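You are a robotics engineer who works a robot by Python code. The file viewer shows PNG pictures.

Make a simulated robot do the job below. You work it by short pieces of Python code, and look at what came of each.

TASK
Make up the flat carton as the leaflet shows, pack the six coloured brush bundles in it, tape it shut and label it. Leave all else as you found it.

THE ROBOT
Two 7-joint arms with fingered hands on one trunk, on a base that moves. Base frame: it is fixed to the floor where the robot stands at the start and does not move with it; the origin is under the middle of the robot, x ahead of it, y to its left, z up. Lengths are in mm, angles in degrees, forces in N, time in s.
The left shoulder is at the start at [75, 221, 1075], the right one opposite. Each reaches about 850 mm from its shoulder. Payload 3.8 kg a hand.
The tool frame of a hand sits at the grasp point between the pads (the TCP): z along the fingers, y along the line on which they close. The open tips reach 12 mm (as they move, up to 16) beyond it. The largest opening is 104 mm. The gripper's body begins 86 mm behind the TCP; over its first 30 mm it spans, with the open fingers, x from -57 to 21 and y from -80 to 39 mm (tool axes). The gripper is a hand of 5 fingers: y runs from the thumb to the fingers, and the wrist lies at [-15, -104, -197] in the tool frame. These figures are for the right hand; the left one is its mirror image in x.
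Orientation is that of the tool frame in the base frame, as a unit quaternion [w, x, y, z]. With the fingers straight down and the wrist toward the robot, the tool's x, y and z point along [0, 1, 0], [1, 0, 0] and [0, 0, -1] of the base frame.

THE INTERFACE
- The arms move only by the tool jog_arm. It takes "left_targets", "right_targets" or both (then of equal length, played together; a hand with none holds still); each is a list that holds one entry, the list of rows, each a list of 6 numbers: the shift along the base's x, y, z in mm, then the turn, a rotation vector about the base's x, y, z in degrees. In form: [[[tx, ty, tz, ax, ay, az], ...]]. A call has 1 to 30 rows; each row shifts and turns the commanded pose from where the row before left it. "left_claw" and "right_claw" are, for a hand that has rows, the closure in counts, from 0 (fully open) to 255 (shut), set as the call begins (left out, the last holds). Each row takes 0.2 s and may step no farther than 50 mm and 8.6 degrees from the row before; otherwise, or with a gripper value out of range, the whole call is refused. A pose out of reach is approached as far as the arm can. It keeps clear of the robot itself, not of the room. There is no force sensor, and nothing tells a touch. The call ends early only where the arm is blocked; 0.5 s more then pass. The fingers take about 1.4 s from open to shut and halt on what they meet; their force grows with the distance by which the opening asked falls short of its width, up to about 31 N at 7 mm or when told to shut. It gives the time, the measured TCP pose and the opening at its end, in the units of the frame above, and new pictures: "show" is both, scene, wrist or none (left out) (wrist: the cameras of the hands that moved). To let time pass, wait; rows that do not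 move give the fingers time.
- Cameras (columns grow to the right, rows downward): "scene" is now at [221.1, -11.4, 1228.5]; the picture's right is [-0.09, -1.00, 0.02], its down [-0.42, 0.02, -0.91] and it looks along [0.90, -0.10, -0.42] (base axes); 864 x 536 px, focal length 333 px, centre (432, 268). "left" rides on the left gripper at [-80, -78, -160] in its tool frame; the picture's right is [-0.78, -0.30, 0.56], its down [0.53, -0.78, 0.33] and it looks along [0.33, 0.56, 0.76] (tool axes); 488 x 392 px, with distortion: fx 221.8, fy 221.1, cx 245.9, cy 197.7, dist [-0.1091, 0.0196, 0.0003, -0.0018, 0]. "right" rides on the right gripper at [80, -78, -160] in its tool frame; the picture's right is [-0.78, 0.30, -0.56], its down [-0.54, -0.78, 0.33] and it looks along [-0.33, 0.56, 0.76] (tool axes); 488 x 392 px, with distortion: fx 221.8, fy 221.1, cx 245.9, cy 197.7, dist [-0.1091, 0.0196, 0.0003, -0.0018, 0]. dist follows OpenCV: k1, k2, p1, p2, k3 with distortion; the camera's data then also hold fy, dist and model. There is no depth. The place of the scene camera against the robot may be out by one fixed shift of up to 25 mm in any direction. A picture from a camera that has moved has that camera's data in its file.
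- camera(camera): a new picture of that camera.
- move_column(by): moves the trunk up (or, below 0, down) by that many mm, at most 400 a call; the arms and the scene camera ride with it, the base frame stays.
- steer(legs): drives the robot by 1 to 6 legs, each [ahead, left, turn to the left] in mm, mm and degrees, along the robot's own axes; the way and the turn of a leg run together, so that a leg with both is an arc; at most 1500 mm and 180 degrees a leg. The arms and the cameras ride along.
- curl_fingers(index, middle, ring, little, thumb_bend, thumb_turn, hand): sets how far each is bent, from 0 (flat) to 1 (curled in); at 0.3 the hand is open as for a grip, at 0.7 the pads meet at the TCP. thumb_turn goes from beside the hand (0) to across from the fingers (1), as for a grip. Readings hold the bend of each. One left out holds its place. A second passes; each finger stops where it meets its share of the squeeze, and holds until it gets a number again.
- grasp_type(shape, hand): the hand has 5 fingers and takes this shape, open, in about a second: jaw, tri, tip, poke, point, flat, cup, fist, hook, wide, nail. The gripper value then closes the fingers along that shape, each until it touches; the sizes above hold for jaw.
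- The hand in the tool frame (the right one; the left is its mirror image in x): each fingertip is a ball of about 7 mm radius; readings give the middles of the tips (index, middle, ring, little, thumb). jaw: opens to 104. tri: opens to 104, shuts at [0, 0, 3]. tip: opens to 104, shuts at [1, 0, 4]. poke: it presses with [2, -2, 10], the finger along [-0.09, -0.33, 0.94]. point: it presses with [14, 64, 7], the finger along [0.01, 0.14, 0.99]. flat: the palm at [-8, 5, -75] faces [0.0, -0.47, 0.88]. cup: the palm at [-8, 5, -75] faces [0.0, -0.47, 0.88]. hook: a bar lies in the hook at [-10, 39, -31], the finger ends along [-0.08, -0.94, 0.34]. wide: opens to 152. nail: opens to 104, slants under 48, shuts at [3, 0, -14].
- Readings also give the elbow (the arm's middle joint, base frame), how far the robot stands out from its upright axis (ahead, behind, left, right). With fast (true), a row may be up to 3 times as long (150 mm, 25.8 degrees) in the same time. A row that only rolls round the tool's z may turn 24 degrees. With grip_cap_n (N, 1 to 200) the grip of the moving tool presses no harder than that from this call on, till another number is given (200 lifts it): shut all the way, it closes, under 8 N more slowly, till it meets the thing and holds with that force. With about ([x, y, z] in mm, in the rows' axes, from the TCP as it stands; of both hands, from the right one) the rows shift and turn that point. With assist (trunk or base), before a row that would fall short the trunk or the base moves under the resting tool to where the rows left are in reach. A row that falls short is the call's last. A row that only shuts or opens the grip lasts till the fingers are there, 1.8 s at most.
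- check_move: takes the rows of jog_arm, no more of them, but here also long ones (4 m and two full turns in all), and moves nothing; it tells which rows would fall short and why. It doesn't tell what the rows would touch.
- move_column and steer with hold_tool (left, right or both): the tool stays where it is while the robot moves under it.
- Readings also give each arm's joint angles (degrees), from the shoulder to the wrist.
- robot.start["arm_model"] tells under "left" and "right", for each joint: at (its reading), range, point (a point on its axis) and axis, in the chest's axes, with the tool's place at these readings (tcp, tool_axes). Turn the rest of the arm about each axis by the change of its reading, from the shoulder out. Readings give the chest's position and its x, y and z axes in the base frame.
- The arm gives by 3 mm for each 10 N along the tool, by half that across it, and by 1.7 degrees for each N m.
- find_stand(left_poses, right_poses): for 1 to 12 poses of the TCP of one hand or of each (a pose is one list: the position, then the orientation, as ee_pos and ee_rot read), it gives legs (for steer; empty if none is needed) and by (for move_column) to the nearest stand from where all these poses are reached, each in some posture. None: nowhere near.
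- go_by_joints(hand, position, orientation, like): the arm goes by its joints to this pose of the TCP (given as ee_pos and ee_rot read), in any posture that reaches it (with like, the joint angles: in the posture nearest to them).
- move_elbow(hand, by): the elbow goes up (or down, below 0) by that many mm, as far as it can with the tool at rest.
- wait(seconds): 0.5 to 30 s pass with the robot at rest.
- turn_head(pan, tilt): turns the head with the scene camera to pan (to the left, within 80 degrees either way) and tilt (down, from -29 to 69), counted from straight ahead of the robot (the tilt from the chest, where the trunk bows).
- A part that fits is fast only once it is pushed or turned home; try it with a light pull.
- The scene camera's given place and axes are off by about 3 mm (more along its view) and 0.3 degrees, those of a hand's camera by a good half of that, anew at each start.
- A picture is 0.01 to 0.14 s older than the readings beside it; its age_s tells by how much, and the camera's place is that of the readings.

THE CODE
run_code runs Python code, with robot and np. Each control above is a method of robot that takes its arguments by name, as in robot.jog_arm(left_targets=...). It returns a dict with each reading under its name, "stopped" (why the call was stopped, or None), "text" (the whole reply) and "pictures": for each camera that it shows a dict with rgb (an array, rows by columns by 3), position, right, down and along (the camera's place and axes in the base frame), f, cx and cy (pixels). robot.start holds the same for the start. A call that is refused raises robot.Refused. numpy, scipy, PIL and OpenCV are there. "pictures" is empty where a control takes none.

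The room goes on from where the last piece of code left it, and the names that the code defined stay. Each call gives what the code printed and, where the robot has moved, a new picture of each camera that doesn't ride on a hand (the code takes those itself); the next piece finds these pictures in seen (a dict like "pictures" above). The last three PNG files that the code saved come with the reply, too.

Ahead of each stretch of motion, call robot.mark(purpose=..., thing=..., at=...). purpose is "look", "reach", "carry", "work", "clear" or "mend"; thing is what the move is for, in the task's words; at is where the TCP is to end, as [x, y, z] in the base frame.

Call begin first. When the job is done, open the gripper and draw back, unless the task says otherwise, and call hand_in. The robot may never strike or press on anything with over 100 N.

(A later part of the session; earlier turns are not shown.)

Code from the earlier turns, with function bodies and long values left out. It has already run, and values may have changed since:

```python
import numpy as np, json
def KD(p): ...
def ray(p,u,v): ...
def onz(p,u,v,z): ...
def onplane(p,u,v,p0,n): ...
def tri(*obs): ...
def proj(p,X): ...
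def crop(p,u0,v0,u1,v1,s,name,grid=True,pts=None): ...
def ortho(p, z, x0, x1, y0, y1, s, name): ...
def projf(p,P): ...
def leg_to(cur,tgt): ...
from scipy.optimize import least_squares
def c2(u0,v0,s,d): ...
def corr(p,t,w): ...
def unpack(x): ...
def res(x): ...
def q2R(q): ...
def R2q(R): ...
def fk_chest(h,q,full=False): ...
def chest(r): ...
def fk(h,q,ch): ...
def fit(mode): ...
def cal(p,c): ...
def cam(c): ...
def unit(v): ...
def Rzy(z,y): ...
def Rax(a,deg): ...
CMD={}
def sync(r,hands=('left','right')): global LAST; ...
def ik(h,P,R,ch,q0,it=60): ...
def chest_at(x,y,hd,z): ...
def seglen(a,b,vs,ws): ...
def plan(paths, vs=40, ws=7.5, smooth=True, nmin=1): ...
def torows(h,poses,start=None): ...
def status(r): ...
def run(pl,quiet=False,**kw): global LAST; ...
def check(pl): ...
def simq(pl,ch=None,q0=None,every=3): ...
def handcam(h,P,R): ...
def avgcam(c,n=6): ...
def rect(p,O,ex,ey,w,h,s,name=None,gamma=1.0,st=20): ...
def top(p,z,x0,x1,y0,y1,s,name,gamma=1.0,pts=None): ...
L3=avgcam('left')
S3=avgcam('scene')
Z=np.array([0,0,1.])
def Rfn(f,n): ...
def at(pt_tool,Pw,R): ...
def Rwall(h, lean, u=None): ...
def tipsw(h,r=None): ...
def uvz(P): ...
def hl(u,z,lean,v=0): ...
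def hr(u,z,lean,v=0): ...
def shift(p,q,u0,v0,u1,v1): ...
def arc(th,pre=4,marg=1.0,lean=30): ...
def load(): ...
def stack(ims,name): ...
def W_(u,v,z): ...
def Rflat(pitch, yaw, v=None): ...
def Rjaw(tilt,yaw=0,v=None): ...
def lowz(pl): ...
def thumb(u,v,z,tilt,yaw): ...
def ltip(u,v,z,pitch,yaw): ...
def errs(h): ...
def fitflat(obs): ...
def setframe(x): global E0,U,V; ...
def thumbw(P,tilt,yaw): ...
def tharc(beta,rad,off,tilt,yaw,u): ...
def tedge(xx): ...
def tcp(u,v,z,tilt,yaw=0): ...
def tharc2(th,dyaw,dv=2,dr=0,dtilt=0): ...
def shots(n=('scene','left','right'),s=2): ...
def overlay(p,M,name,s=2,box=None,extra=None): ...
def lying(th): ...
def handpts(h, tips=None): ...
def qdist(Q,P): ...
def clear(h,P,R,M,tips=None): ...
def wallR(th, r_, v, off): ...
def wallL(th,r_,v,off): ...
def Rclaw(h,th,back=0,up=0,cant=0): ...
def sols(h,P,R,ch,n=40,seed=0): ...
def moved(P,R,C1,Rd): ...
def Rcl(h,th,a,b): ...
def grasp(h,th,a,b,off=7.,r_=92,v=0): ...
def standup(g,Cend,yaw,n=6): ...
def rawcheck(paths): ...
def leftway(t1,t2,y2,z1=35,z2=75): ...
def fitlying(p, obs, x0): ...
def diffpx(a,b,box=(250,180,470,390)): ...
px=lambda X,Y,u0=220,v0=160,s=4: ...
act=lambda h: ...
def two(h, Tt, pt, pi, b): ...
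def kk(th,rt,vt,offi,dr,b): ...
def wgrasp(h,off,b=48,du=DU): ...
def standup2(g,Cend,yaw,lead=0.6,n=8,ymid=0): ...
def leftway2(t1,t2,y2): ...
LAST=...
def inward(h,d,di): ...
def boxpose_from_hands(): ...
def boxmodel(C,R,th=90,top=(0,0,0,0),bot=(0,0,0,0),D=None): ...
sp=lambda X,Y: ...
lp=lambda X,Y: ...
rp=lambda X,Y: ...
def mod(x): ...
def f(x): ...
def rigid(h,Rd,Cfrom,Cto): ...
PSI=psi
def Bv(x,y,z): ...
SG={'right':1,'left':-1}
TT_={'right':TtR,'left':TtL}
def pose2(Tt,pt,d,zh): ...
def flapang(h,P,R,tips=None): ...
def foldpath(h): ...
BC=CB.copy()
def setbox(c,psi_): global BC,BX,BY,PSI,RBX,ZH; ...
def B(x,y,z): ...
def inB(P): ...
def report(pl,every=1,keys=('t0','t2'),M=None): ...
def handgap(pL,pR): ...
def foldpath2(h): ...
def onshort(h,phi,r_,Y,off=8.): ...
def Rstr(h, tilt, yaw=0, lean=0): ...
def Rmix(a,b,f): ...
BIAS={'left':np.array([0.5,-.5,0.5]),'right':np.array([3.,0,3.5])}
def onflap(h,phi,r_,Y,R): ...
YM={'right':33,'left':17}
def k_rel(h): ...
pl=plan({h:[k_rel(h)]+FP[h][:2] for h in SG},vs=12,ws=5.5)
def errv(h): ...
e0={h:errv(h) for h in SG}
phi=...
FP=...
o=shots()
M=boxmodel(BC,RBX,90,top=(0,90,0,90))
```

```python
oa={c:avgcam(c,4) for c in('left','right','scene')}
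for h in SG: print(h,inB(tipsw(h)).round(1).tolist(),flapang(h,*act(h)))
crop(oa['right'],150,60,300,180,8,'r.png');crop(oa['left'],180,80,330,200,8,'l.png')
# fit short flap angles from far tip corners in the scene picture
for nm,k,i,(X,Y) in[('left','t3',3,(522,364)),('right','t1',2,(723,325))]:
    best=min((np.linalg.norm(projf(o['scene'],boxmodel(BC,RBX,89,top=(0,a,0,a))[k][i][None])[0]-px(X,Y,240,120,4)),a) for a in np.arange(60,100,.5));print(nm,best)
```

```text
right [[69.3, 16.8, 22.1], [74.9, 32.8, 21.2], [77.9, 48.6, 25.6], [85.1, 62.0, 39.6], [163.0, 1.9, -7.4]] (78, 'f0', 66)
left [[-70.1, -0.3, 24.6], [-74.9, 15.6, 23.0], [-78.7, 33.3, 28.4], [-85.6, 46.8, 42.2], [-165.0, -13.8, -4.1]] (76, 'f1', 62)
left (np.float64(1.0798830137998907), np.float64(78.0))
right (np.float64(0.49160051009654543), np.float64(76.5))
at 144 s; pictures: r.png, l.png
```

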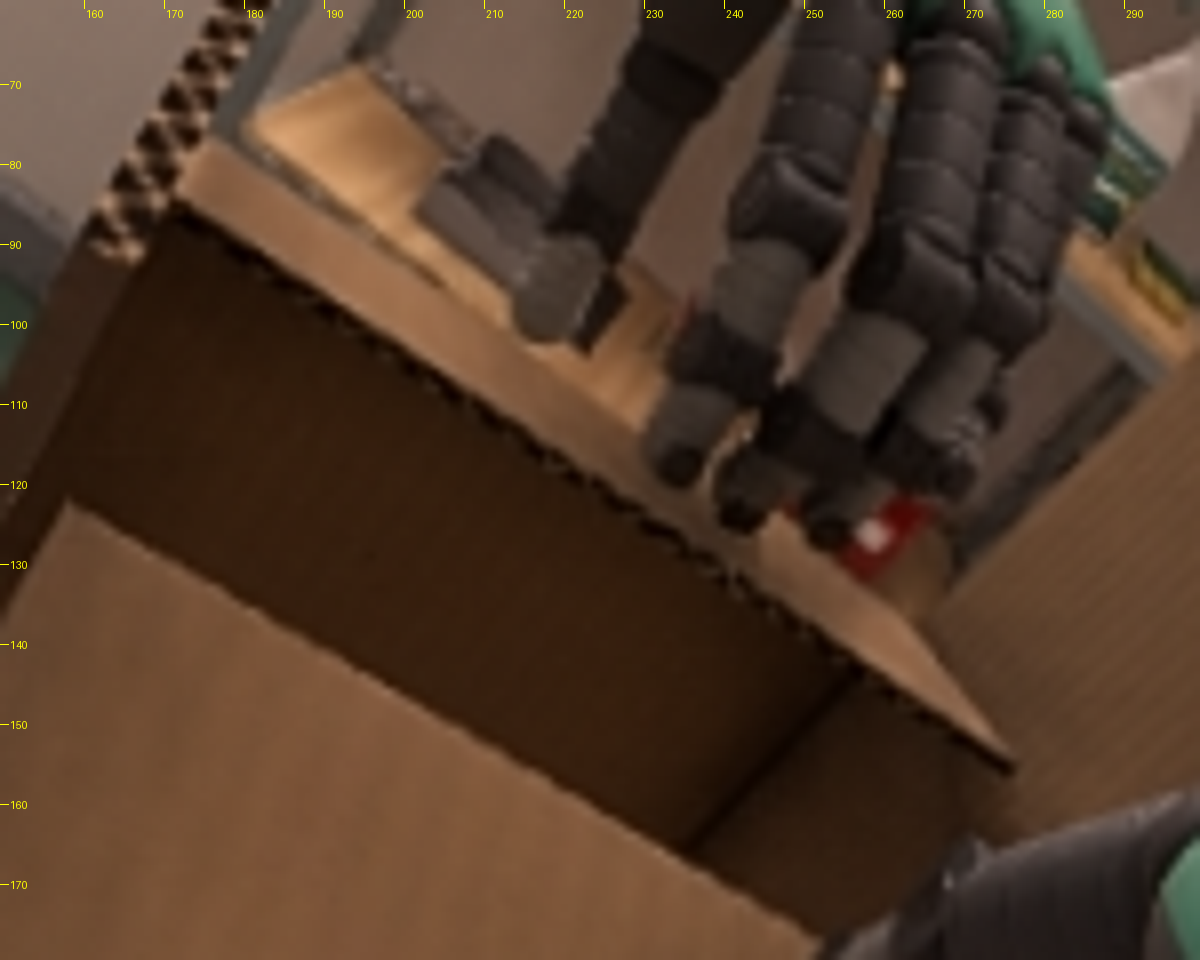

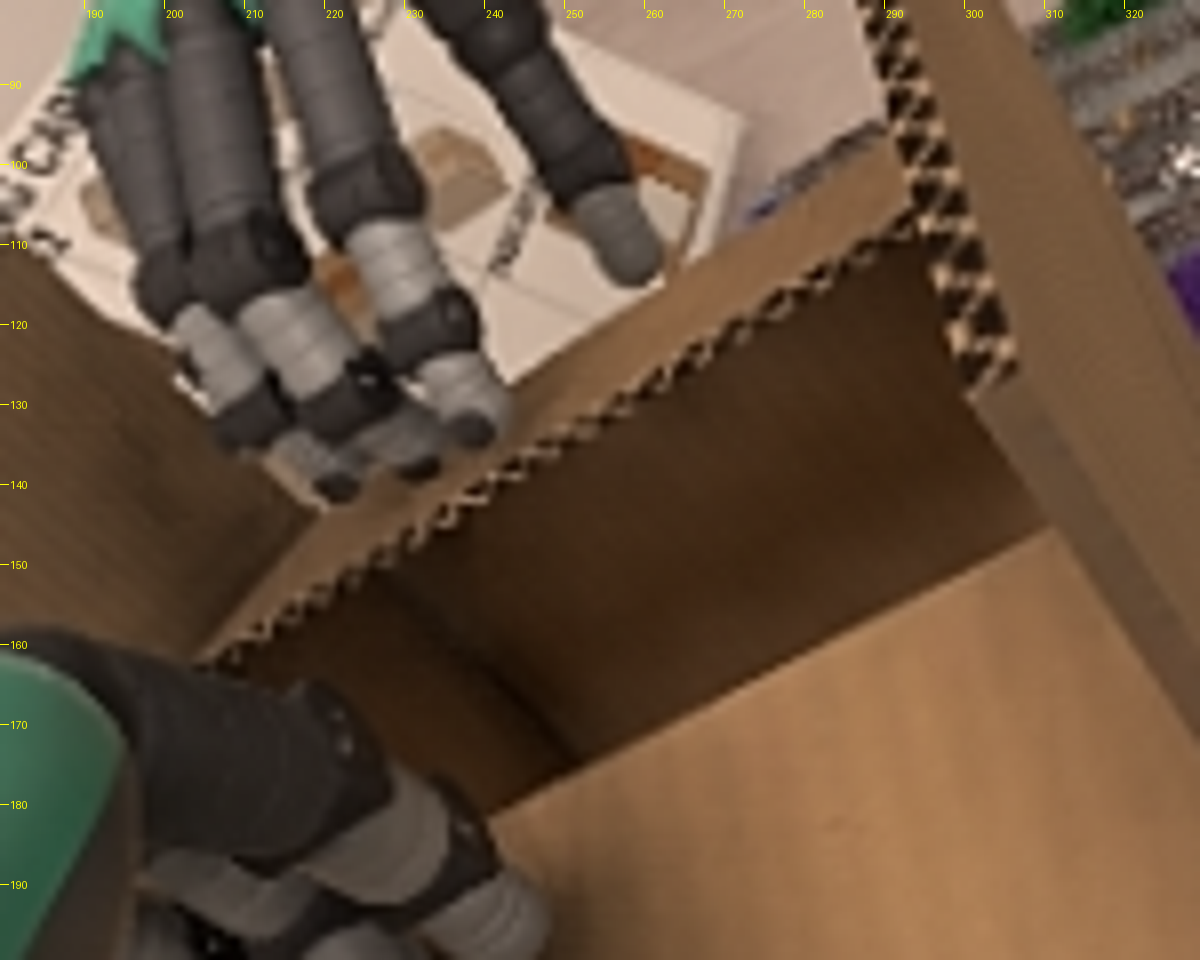

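```python
robot.mark(purpose='work',thing='carton short flaps',at=[float(v) for v in onflap('left',52,60,YM['left'],Rstr('left',26,12))[0]])
r=run(plan({'left':[onflap('left',64,60,YM['left'],Rstr('left',22,12)),onflap('left',52,60,YM['left'],Rstr('left',26,12))],'right':[onflap('right',84,60,YM['right'],Rstr('right',17,12)),onflap('right',92,60,YM['right'],Rstr('right',16,12))]},vs=10,ws=4))
print(flapang('left',*act('left')))
o=shots()
M=boxmodel(BC,RBX,89,top=(0,92,0,54))
overlay(o['scene'],M,'s.png',4,(240,120,580,400));overlay(o['left'],M,'l.png',2);overlay(o['right'],M,'r.png',4,(100,0,360,200))
```

```text
t 145.3 stopped: None
  left [ 699.6  -57.4 1050. ] err [ 0.1 -1.8  1.1] [-0.1  0.4 -0.3] w 84.1 bend [0.38, 0.38, 0.38, 0.38, 0.37, 0.98] q [ 33  69 -38 106 -60  45 122] elb [ 391. -416. 1191.]
  right [ 936.2    8.4 1020.3] err [ 1.7 -1.4  3.8] [-0.1 -0.2 -0.1] w 87.1 bend [0.38, 0.37, 0.38, 0.39, 0.36, 0.98] q [  96   30 -117   67  -17   53   91] elb [1230. -254. 1292.]
(54, 'f0', 66)
at 145 s; pictures: scene, s.png, l.png, r.png
```

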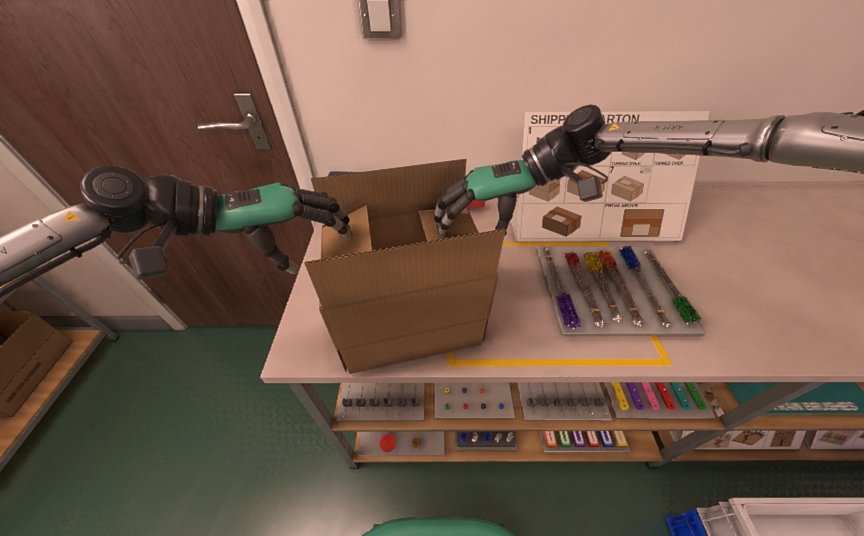

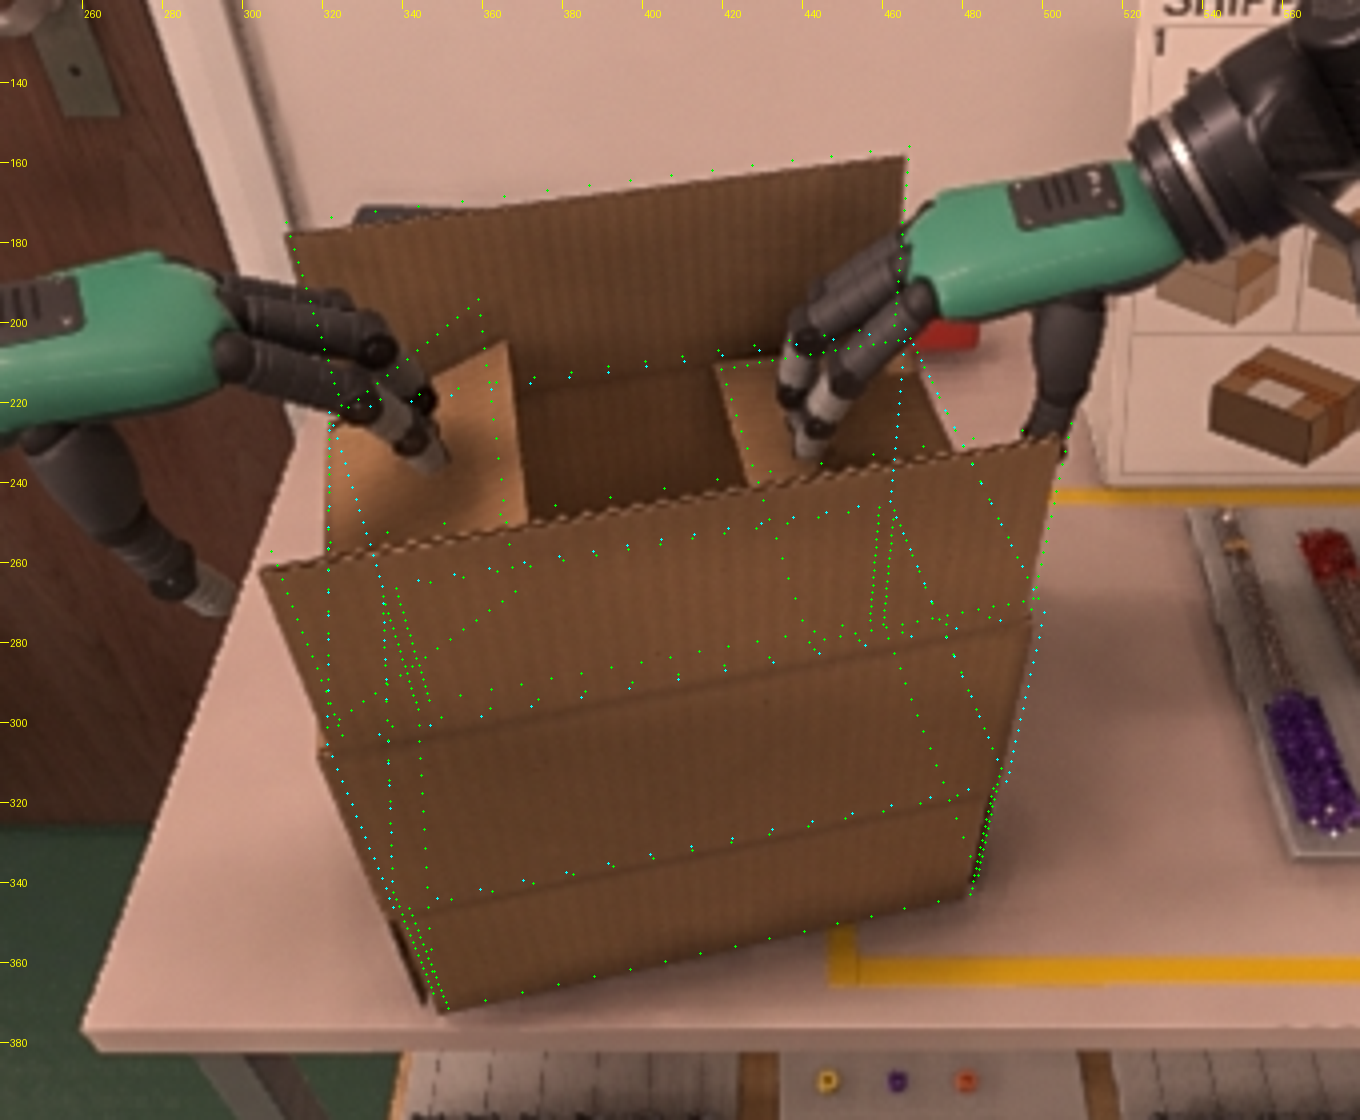

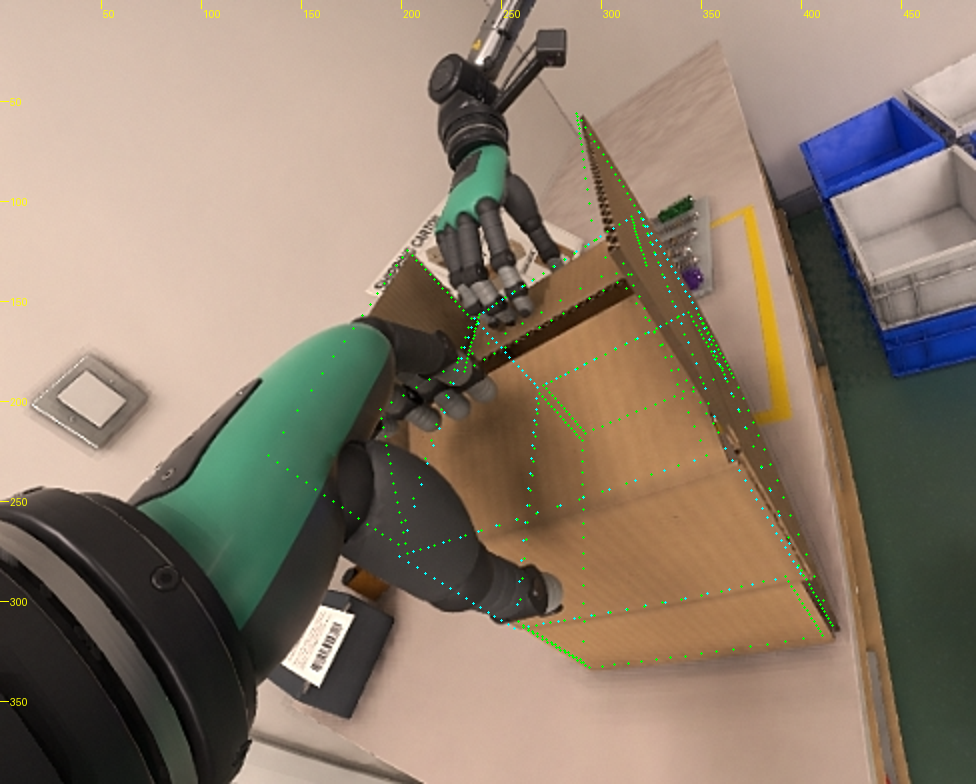

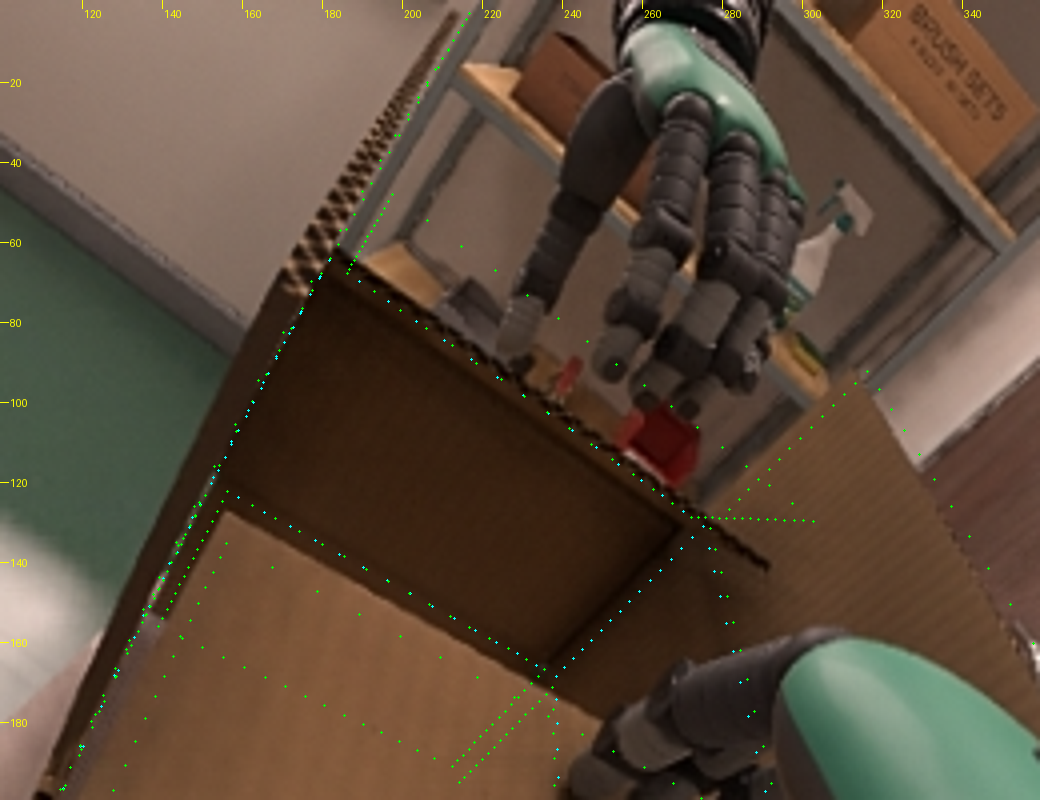

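```python
best=min((np.linalg.norm(projf(o['scene'],boxmodel(BC,RBX,89,top=(0,a,0,a))['t3'][3][None])[0]-px(507,341,240,120,4)),a) for a in np.arange(50,100,.5));print('left rest',best)
def deep(h,phi):
    r_=np.interp(phi,[90,135,165],[61,60,54]);tl=np.interp(phi,[90,135,165],[16,5,2]);return onflap(h,phi,r_,YM[h]-3,Rstr(h,tl,np.interp(phi,[135,160],[9,1])))
for phi in(145,155,163):
    M=boxmodel(BC,RBX,90,top=(0,phi,0,phi));print(phi,[(flapang(h,deep(h,phi)[0]+BIAS[h],deep(h,phi)[1]),min((v[0],k,v[1]) for k,v in clear(h,deep(h,phi)[0]+BIAS[h],deep(h,phi)[1],{k:M[k] for k in('t0','t2','w0','w1','w2','w3')}).items() if k!='bench')) for h in SG])
print(rawcheck({h:[deep(h,p) for p in(100,135,150,163)] for h in SG}))
robot.mark(purpose='work',thing='carton short flaps',at=[float(v) for v in deep('right',160)[0]])
r=run(plan({'left':[deep('left',p) for p in(75,97,117,135)],'right':[deep('right',p) for p in(100,112,123,135)]},vs=16,ws=5))
e0={h:errv(h) for h in SG}
for phi in(143,151,160):
    r=run(plan({h:[deep(h,phi)] for h in SG},vs=10,ws=4),quiet=True)
    de={h:(errv(h)-e0[h]).round(1) for h in SG};print(phi,de,[r[h+'_bend'] for h in SG])
    if r['stopped'] or max(np.linalg.norm(v) for v in de.values())>3.5 or min(r[h+'_bend'][1] for h in SG)<.34: break
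o=shots()
M=boxmodel(BC,RBX,90,top=(0,phi,0,phi))
overlay(o['scene'],M,'s.png',4,(240,120,580,400));overlay(o['left'],M,'l.png',2);overlay(o['right'],M,'r.png',2)
```

```text
left rest (np.float64(1.7114432531702728), np.float64(69.0))
145 [((143, 'f2', 55), (10, 'f3', 'w1')), ((145, 'f1', 60), (9, 'f3', 'w3'))]
155 [((153, 'f2', 53), (2, 'f3', 'w1')), ((155, 'f1', 58), (2, 'f3', 'w3'))]
163 [((161, 'f0', 55), (-4, 'f3', 'w1')), ((162, 'f1', 56), (-4, 'f3', 'w3'))]
every row is in reach
t 147.0 stopped: None
  left [701.7 -58.2 987.9] err [ 0.3 -1.7  2. ] [ 0.1  0.  -0. ] w 84.9 bend [0.38, 0.36, 0.37, 0.38, 0.37, 0.98] q [ 46  60 -52 102 -85  57 139] elb [ 414. -370. 1178.]
  right [949.3  11.7 987.2] err [ 0.9 -0.2  4.3] [0.1 0.2 0.3] w 86.8 bend [0.37, 0.37, 0.38, 0.39, 0.36, 0.98] q [  97   24 -122   62  -23   55   93] elb [1201. -243. 1296.]
143 {'right': array([ 0.8, -0.3, -0.8]), 'left': array([ 1. ,  1.6, -0.9])} [[0.38, 0.37, 0.38, 0.39, 0.36, 0.98], [0.37, 0.37, 0.38, 0.38, 0.37, 0.98]]
151 {'right': array([-0.3,  0.4, -1.9]), 'left': array([ 2.6,  1.4, -0.2])} [[0.37, 0.37, 0.38, 0.39, 0.36, 0.98], [0.38, 0.38, 0.38, 0.38, 0.37, 0.98]]
160 {'right': array([-0.2, -0.6, -2.4]), 'left': array([ 2.5,  0.3, -0.3])} [[0.38, 0.38, 0.38, 0.39, 0.36, 0.98], [0.39, 0.38, 0.38, 0.38, 0.37, 0.98]]
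at 149 s; pictures: scene, s.png, l.png, r.png
```

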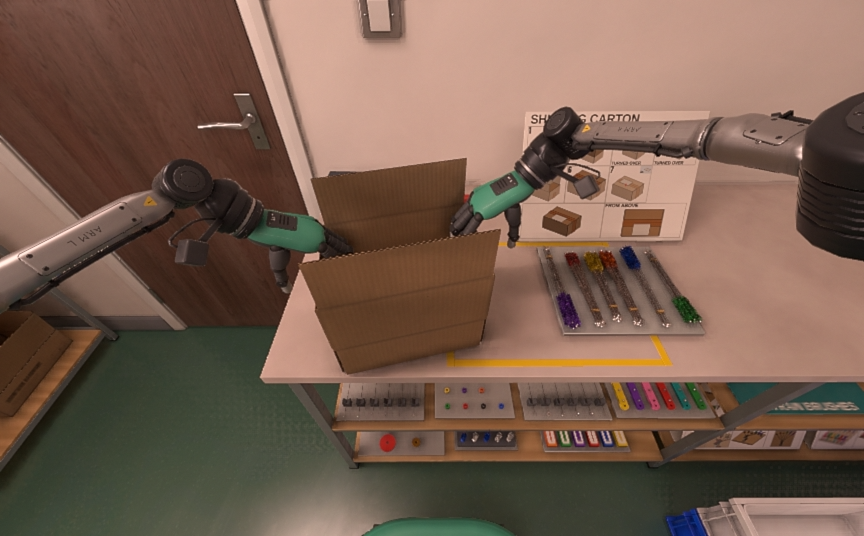

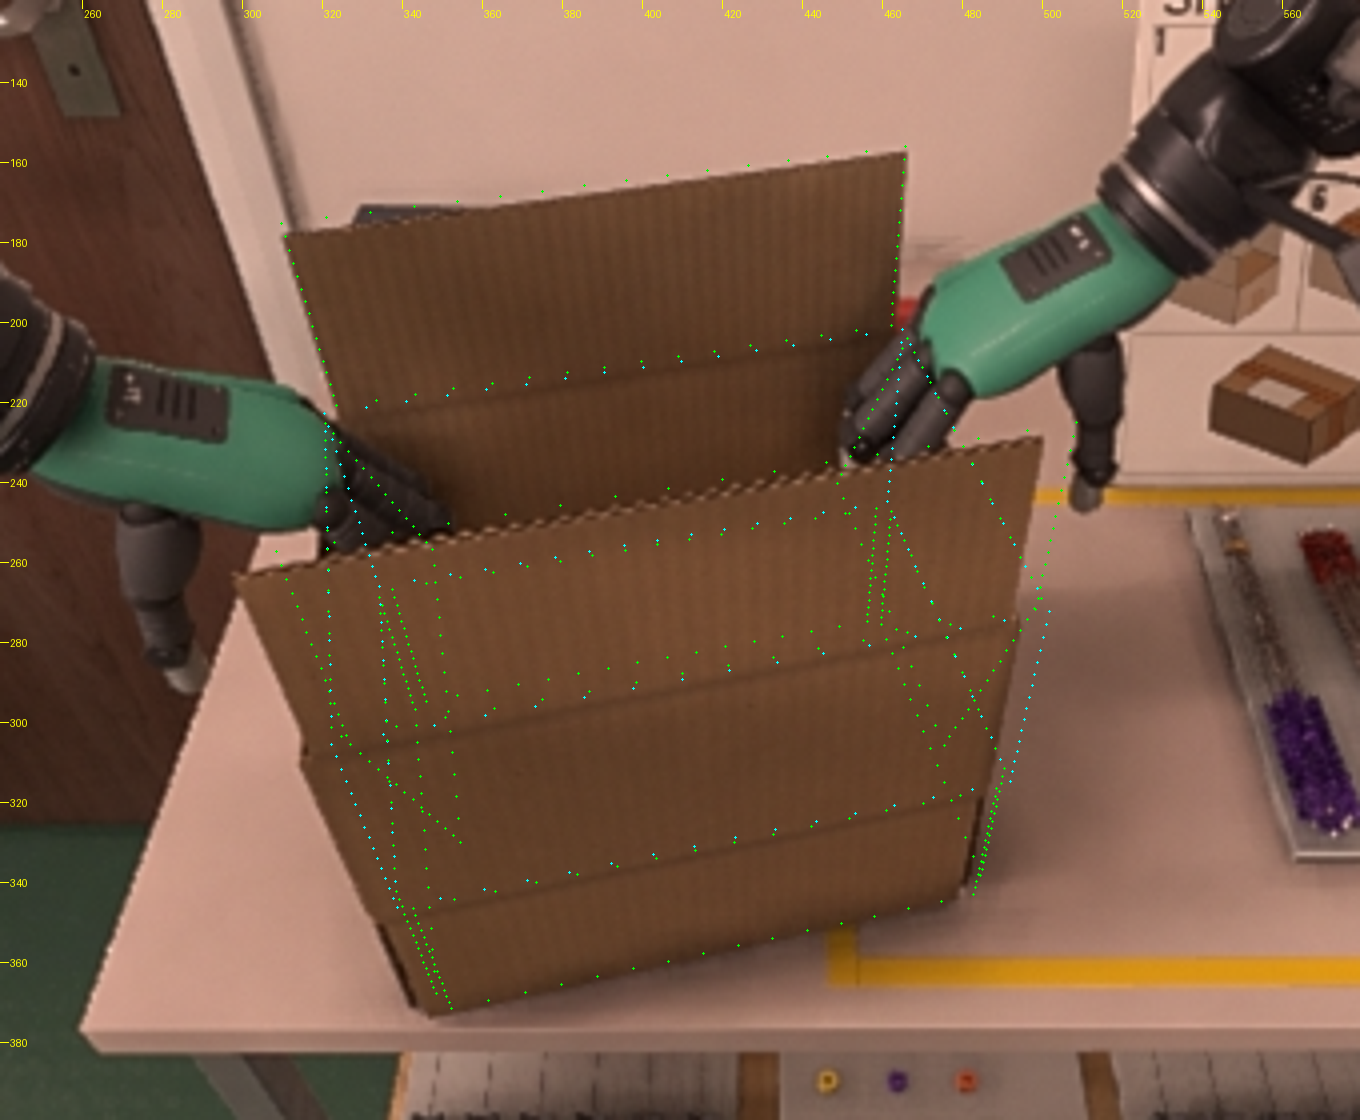

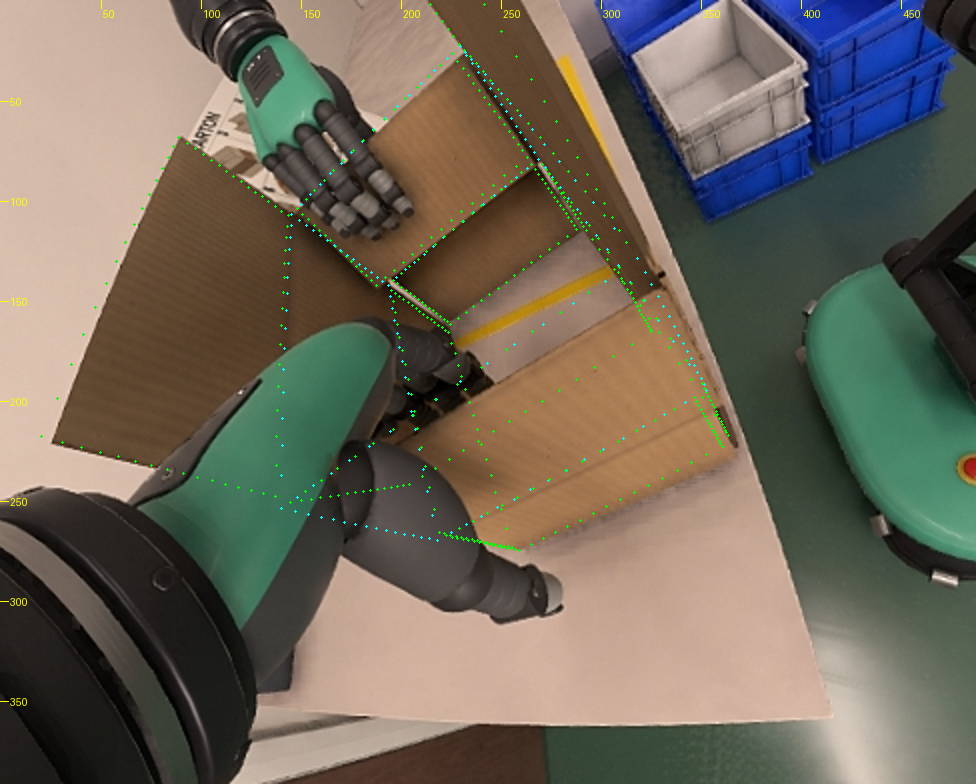

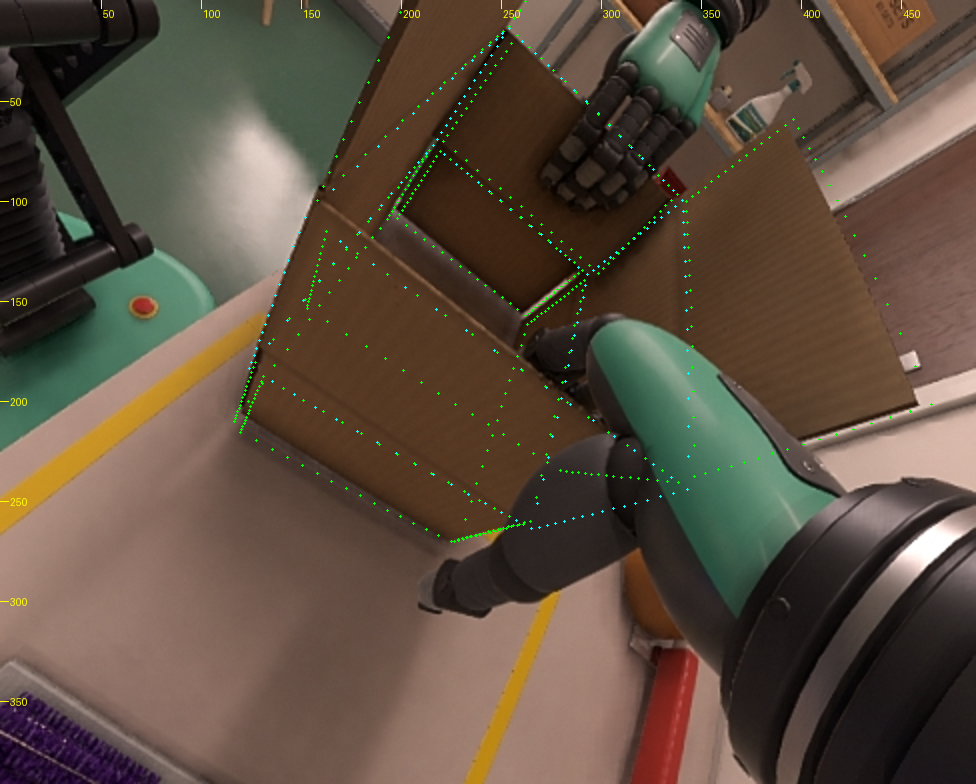

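```python
FP={h:[deep(h,p) for p in(140,118,97,72)] for h in SG}
robot.mark(purpose='clear',thing='carton short flaps',at=[float(v) for v in FP['right'][-1][0]])
r=run(plan(FP,vs=16,ws=4))
o=shots()
M=boxmodel(BC+Bv(-3,0,0),RBX,87,top=(0,90,0,90))
overlay(o['scene'],M,'s.png',4,(240,120,580,400));overlay(o['left'],M,'l.png',2);overlay(o['right'],M,'r.png',2)
```

```text
t 150.8 stopped: None
  left [ 711.2  -57.1 1040.1] err [ 1.8 -2.4  0. ] [0.1 0.3 0. ] w 84.6 bend [0.38, 0.38, 0.38, 0.38, 0.37, 0.98] q [ 43  64 -45 105 -73  53 134] elb [ 403. -389. 1185.]
  right [ 942.5    9.6 1039.8] err [ 2.2 -0.7  2.7] [ 0.4 -0.4 -0.2] w 86.3 bend [0.38, 0.38, 0.38, 0.39, 0.36, 0.98] q [  99   30 -117   65  -17   57   90] elb [1224. -254. 1298.]
at 151 s; pictures: scene, s.png, l.png, r.png
```

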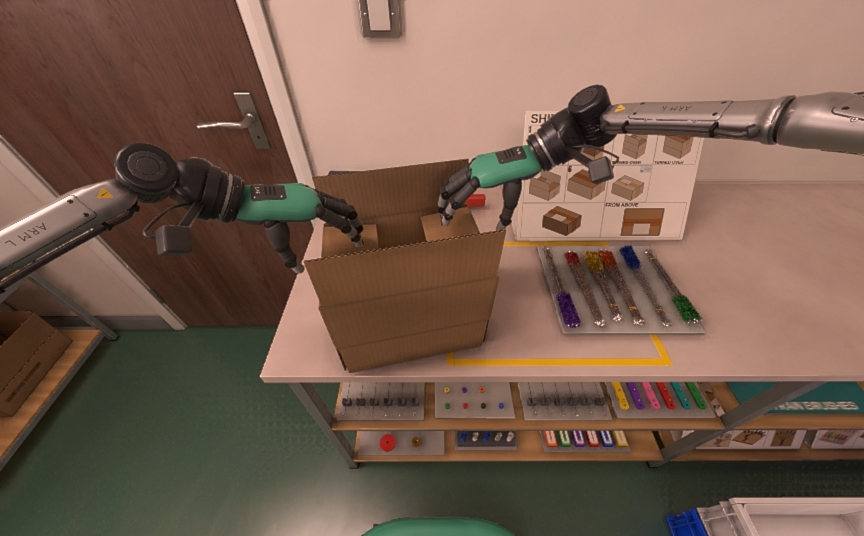

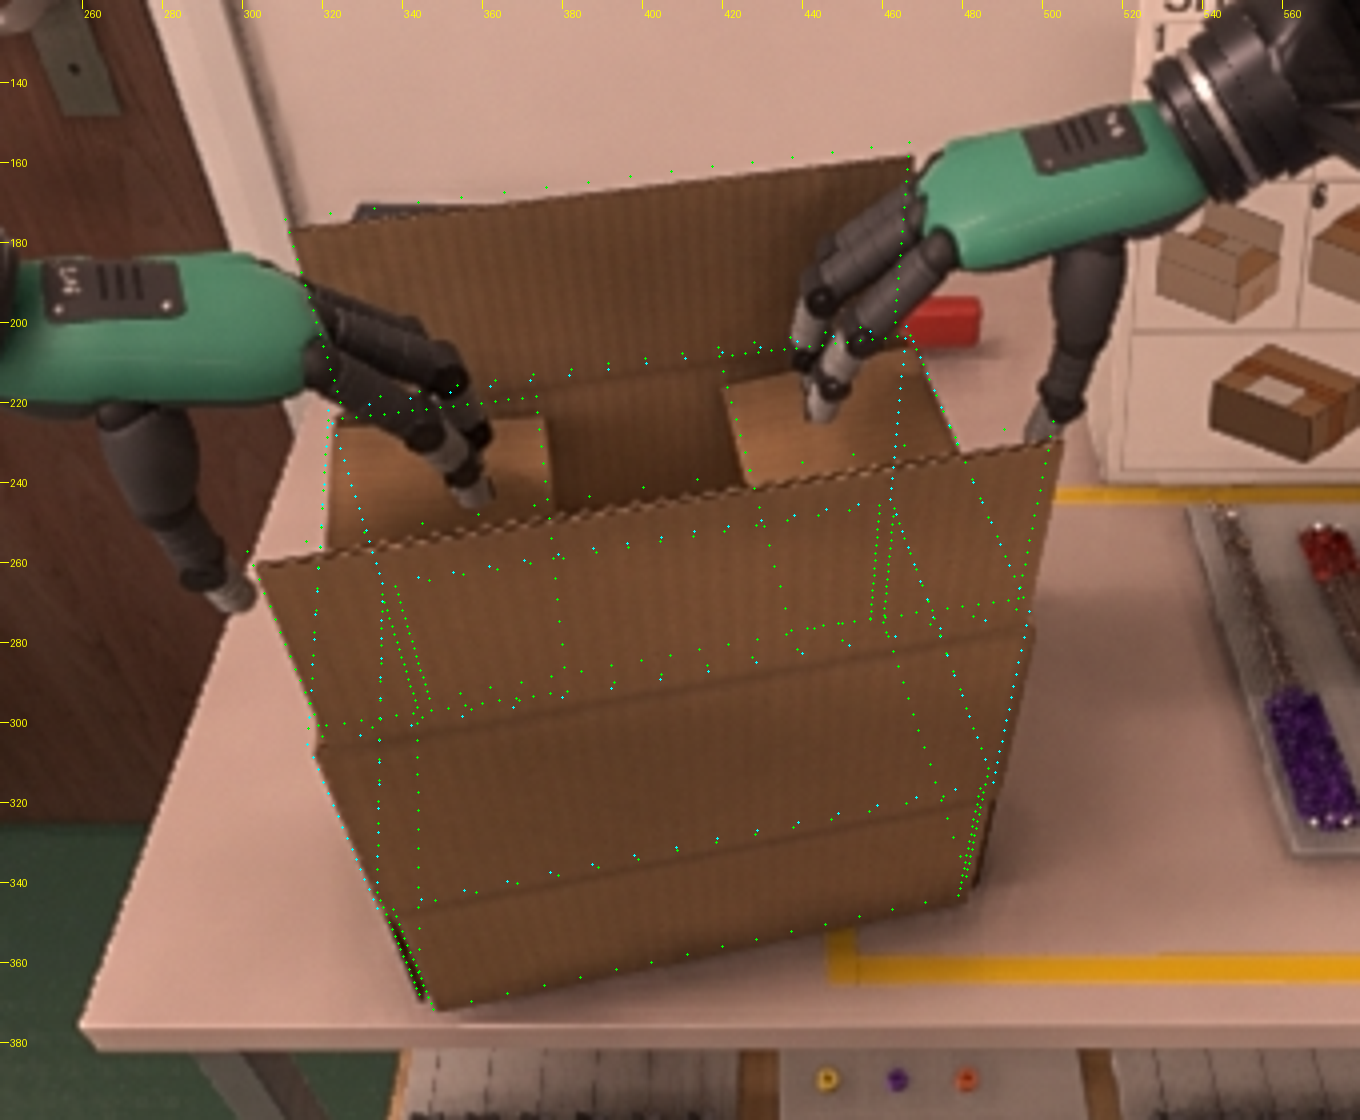

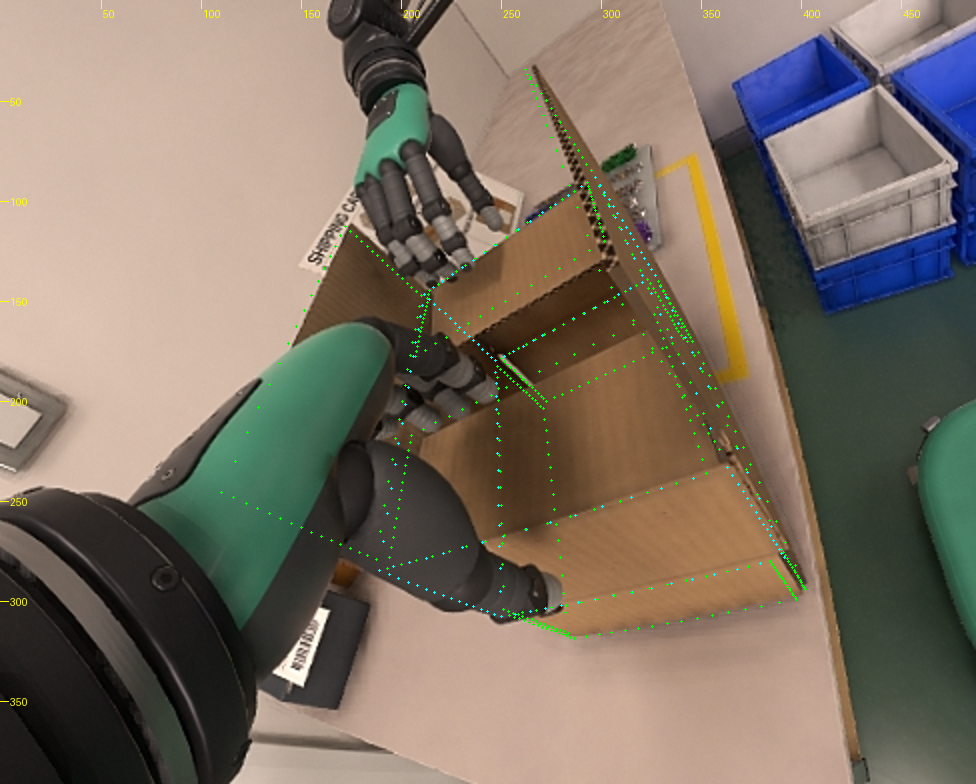

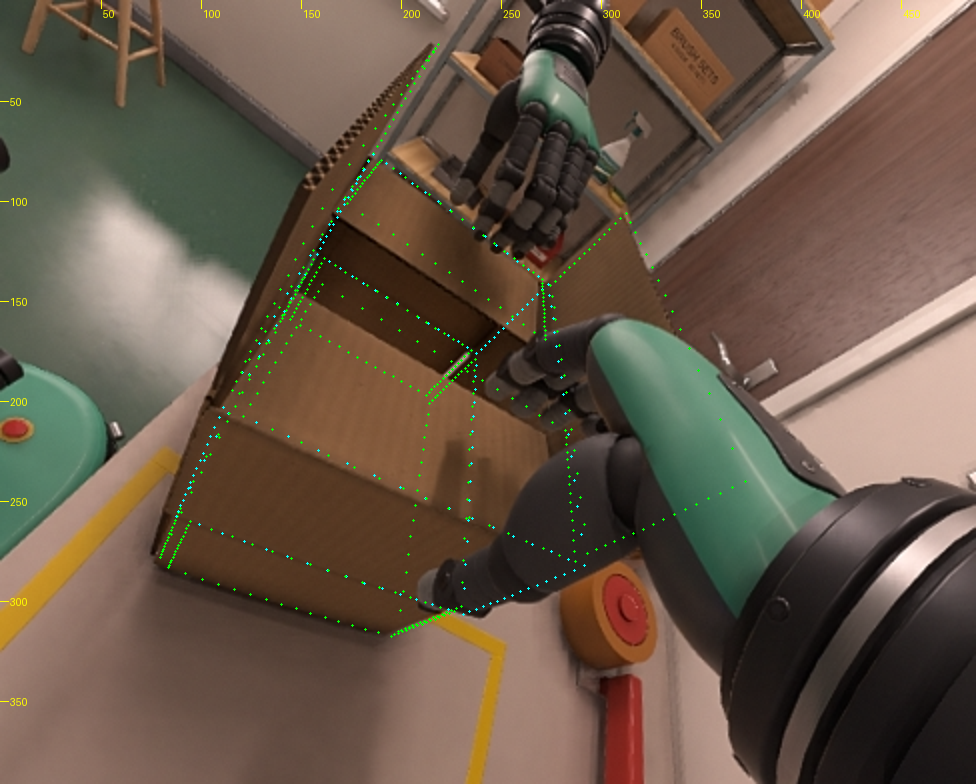

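```python
def fitbox(o,obs,x0,free,D=None):
    # x: cx,cy,cz,psi,theta,t0..t3,b0..b3 ; free: indices that may vary
    x0=np.array(x0,float)
    def full(z): x=x0.copy();x[free]=z;return x
    mod=lambda x:boxmodel(x[:3],Rax(Z,x[3]),x[4],top=x[5:9],bot=x[9:13],D=D)
    def f(z):
        M=mod(full(z));return np.concatenate([np.array(projf(o[c],M[k][i][None]))[0]-[u,v] for k,i,c,u,v in obs]+[(z-x0[free])*0.02])
    s_=least_squares(f,x0[free]);x=full(s_.x);print('fit',x,'res',np.abs(s_.fun[:2*len(obs)]).max().round(1));return x,mod(x)
obs=[('t2',2,*sp(292,230)),('t2',3,*sp(914,156)),('t0',3,*sp(256,563)),('t0',2,*sp(1063,440)),('t0',0,*sp(320,747)),('t0',1,*sp(1027,625)),('b0',3,*sp(436,1010)),('b0',2,*sp(966,901)),('t3',3,*sp(543,416)),('t1',2,*sp(727,385)),('t2',2,*rp(627,213)),('t2',3,*lp(349,225)),('t0',2,*lp(535,66))]
xb,Mb=fitbox(o,obs,[*BC,PSI,87,0,98,0,98,0,0,0,0],[0,1,2,3,4,6,8])
setbox(xb[:3],xb[3])
oa={c:avgcam(c,4) for c in('right',)}
crop(oa['right'],255,260,355,392,8,'r.png')
for n in('S1','S2','S3','S4','S5','R2','R3','R4','R5','R6','L2','L3','L4','L5'):
    p=globals()[n];c=np.array([800,345,860.]);print(n,p['position'].round(),round(np.linalg.norm(p['position']-c)),np.round(projf(p,c[None])[0]))
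```

```text
fit [826.2 -30.2 965.7  11.1  87.8   0.   96.5   0.   94.8   0.    0.    0.    0. ] res 1.9
S1 [ 365. -477. 1485.] 1121 [247. 426.]
S2 [ 935. -385. 1422.] 931 [373. 218.]
S3 [ 864. -280. 1313.] 774 [396. 184.]
S4 [ 864. -279. 1311.] 773 [396. 184.]
S5 [ 864. -279. 1311.] 773 [396. 184.]
R2 [ 989. -148. 1349.] 720 [142.  79.]
R3 [1122.  -23. 1124.] 556 [-1426.  -462.]
R4 [1246.  102. 1133.] 577 [ 77. 161.]
R5 [1209.  106. 1107.] 534 [ 70. 159.]
R6 [1241.  103. 1071.] 546 [ 82. 148.]
L2 [ 858. -131. 1329.] 671 [267. 138.]
L3 [ 762.  243. 1123.] 284 [372. 187.]
L4 [ 575.  210. 1145.] 388 [407.  74.]
L5 [ 589.  208. 1044.] 311 [474.  86.]
at 151 s; pictures: r.png
```

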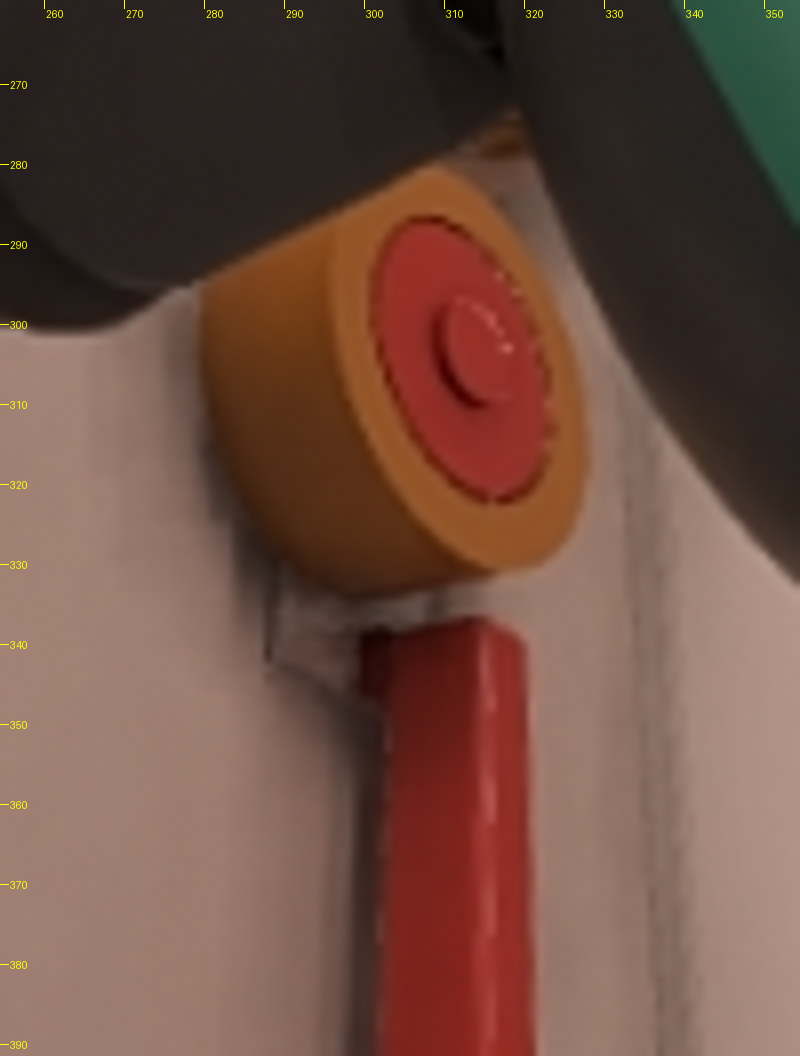

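```python
top(L3,874,690,1040,240,430,4,'l.png',gamma=.7)
u,v=projf(L3,np.array([[770,350,855.]]))[0];crop(L3,int(u)-70,int(v)-70,int(u)+70,int(v)+70,8,'r.png')
top(S3,869,690,1040,240,430,4,'s.png',gamma=.7)
```

```text
at 151 s; pictures: l.png, r.png, s.png
```

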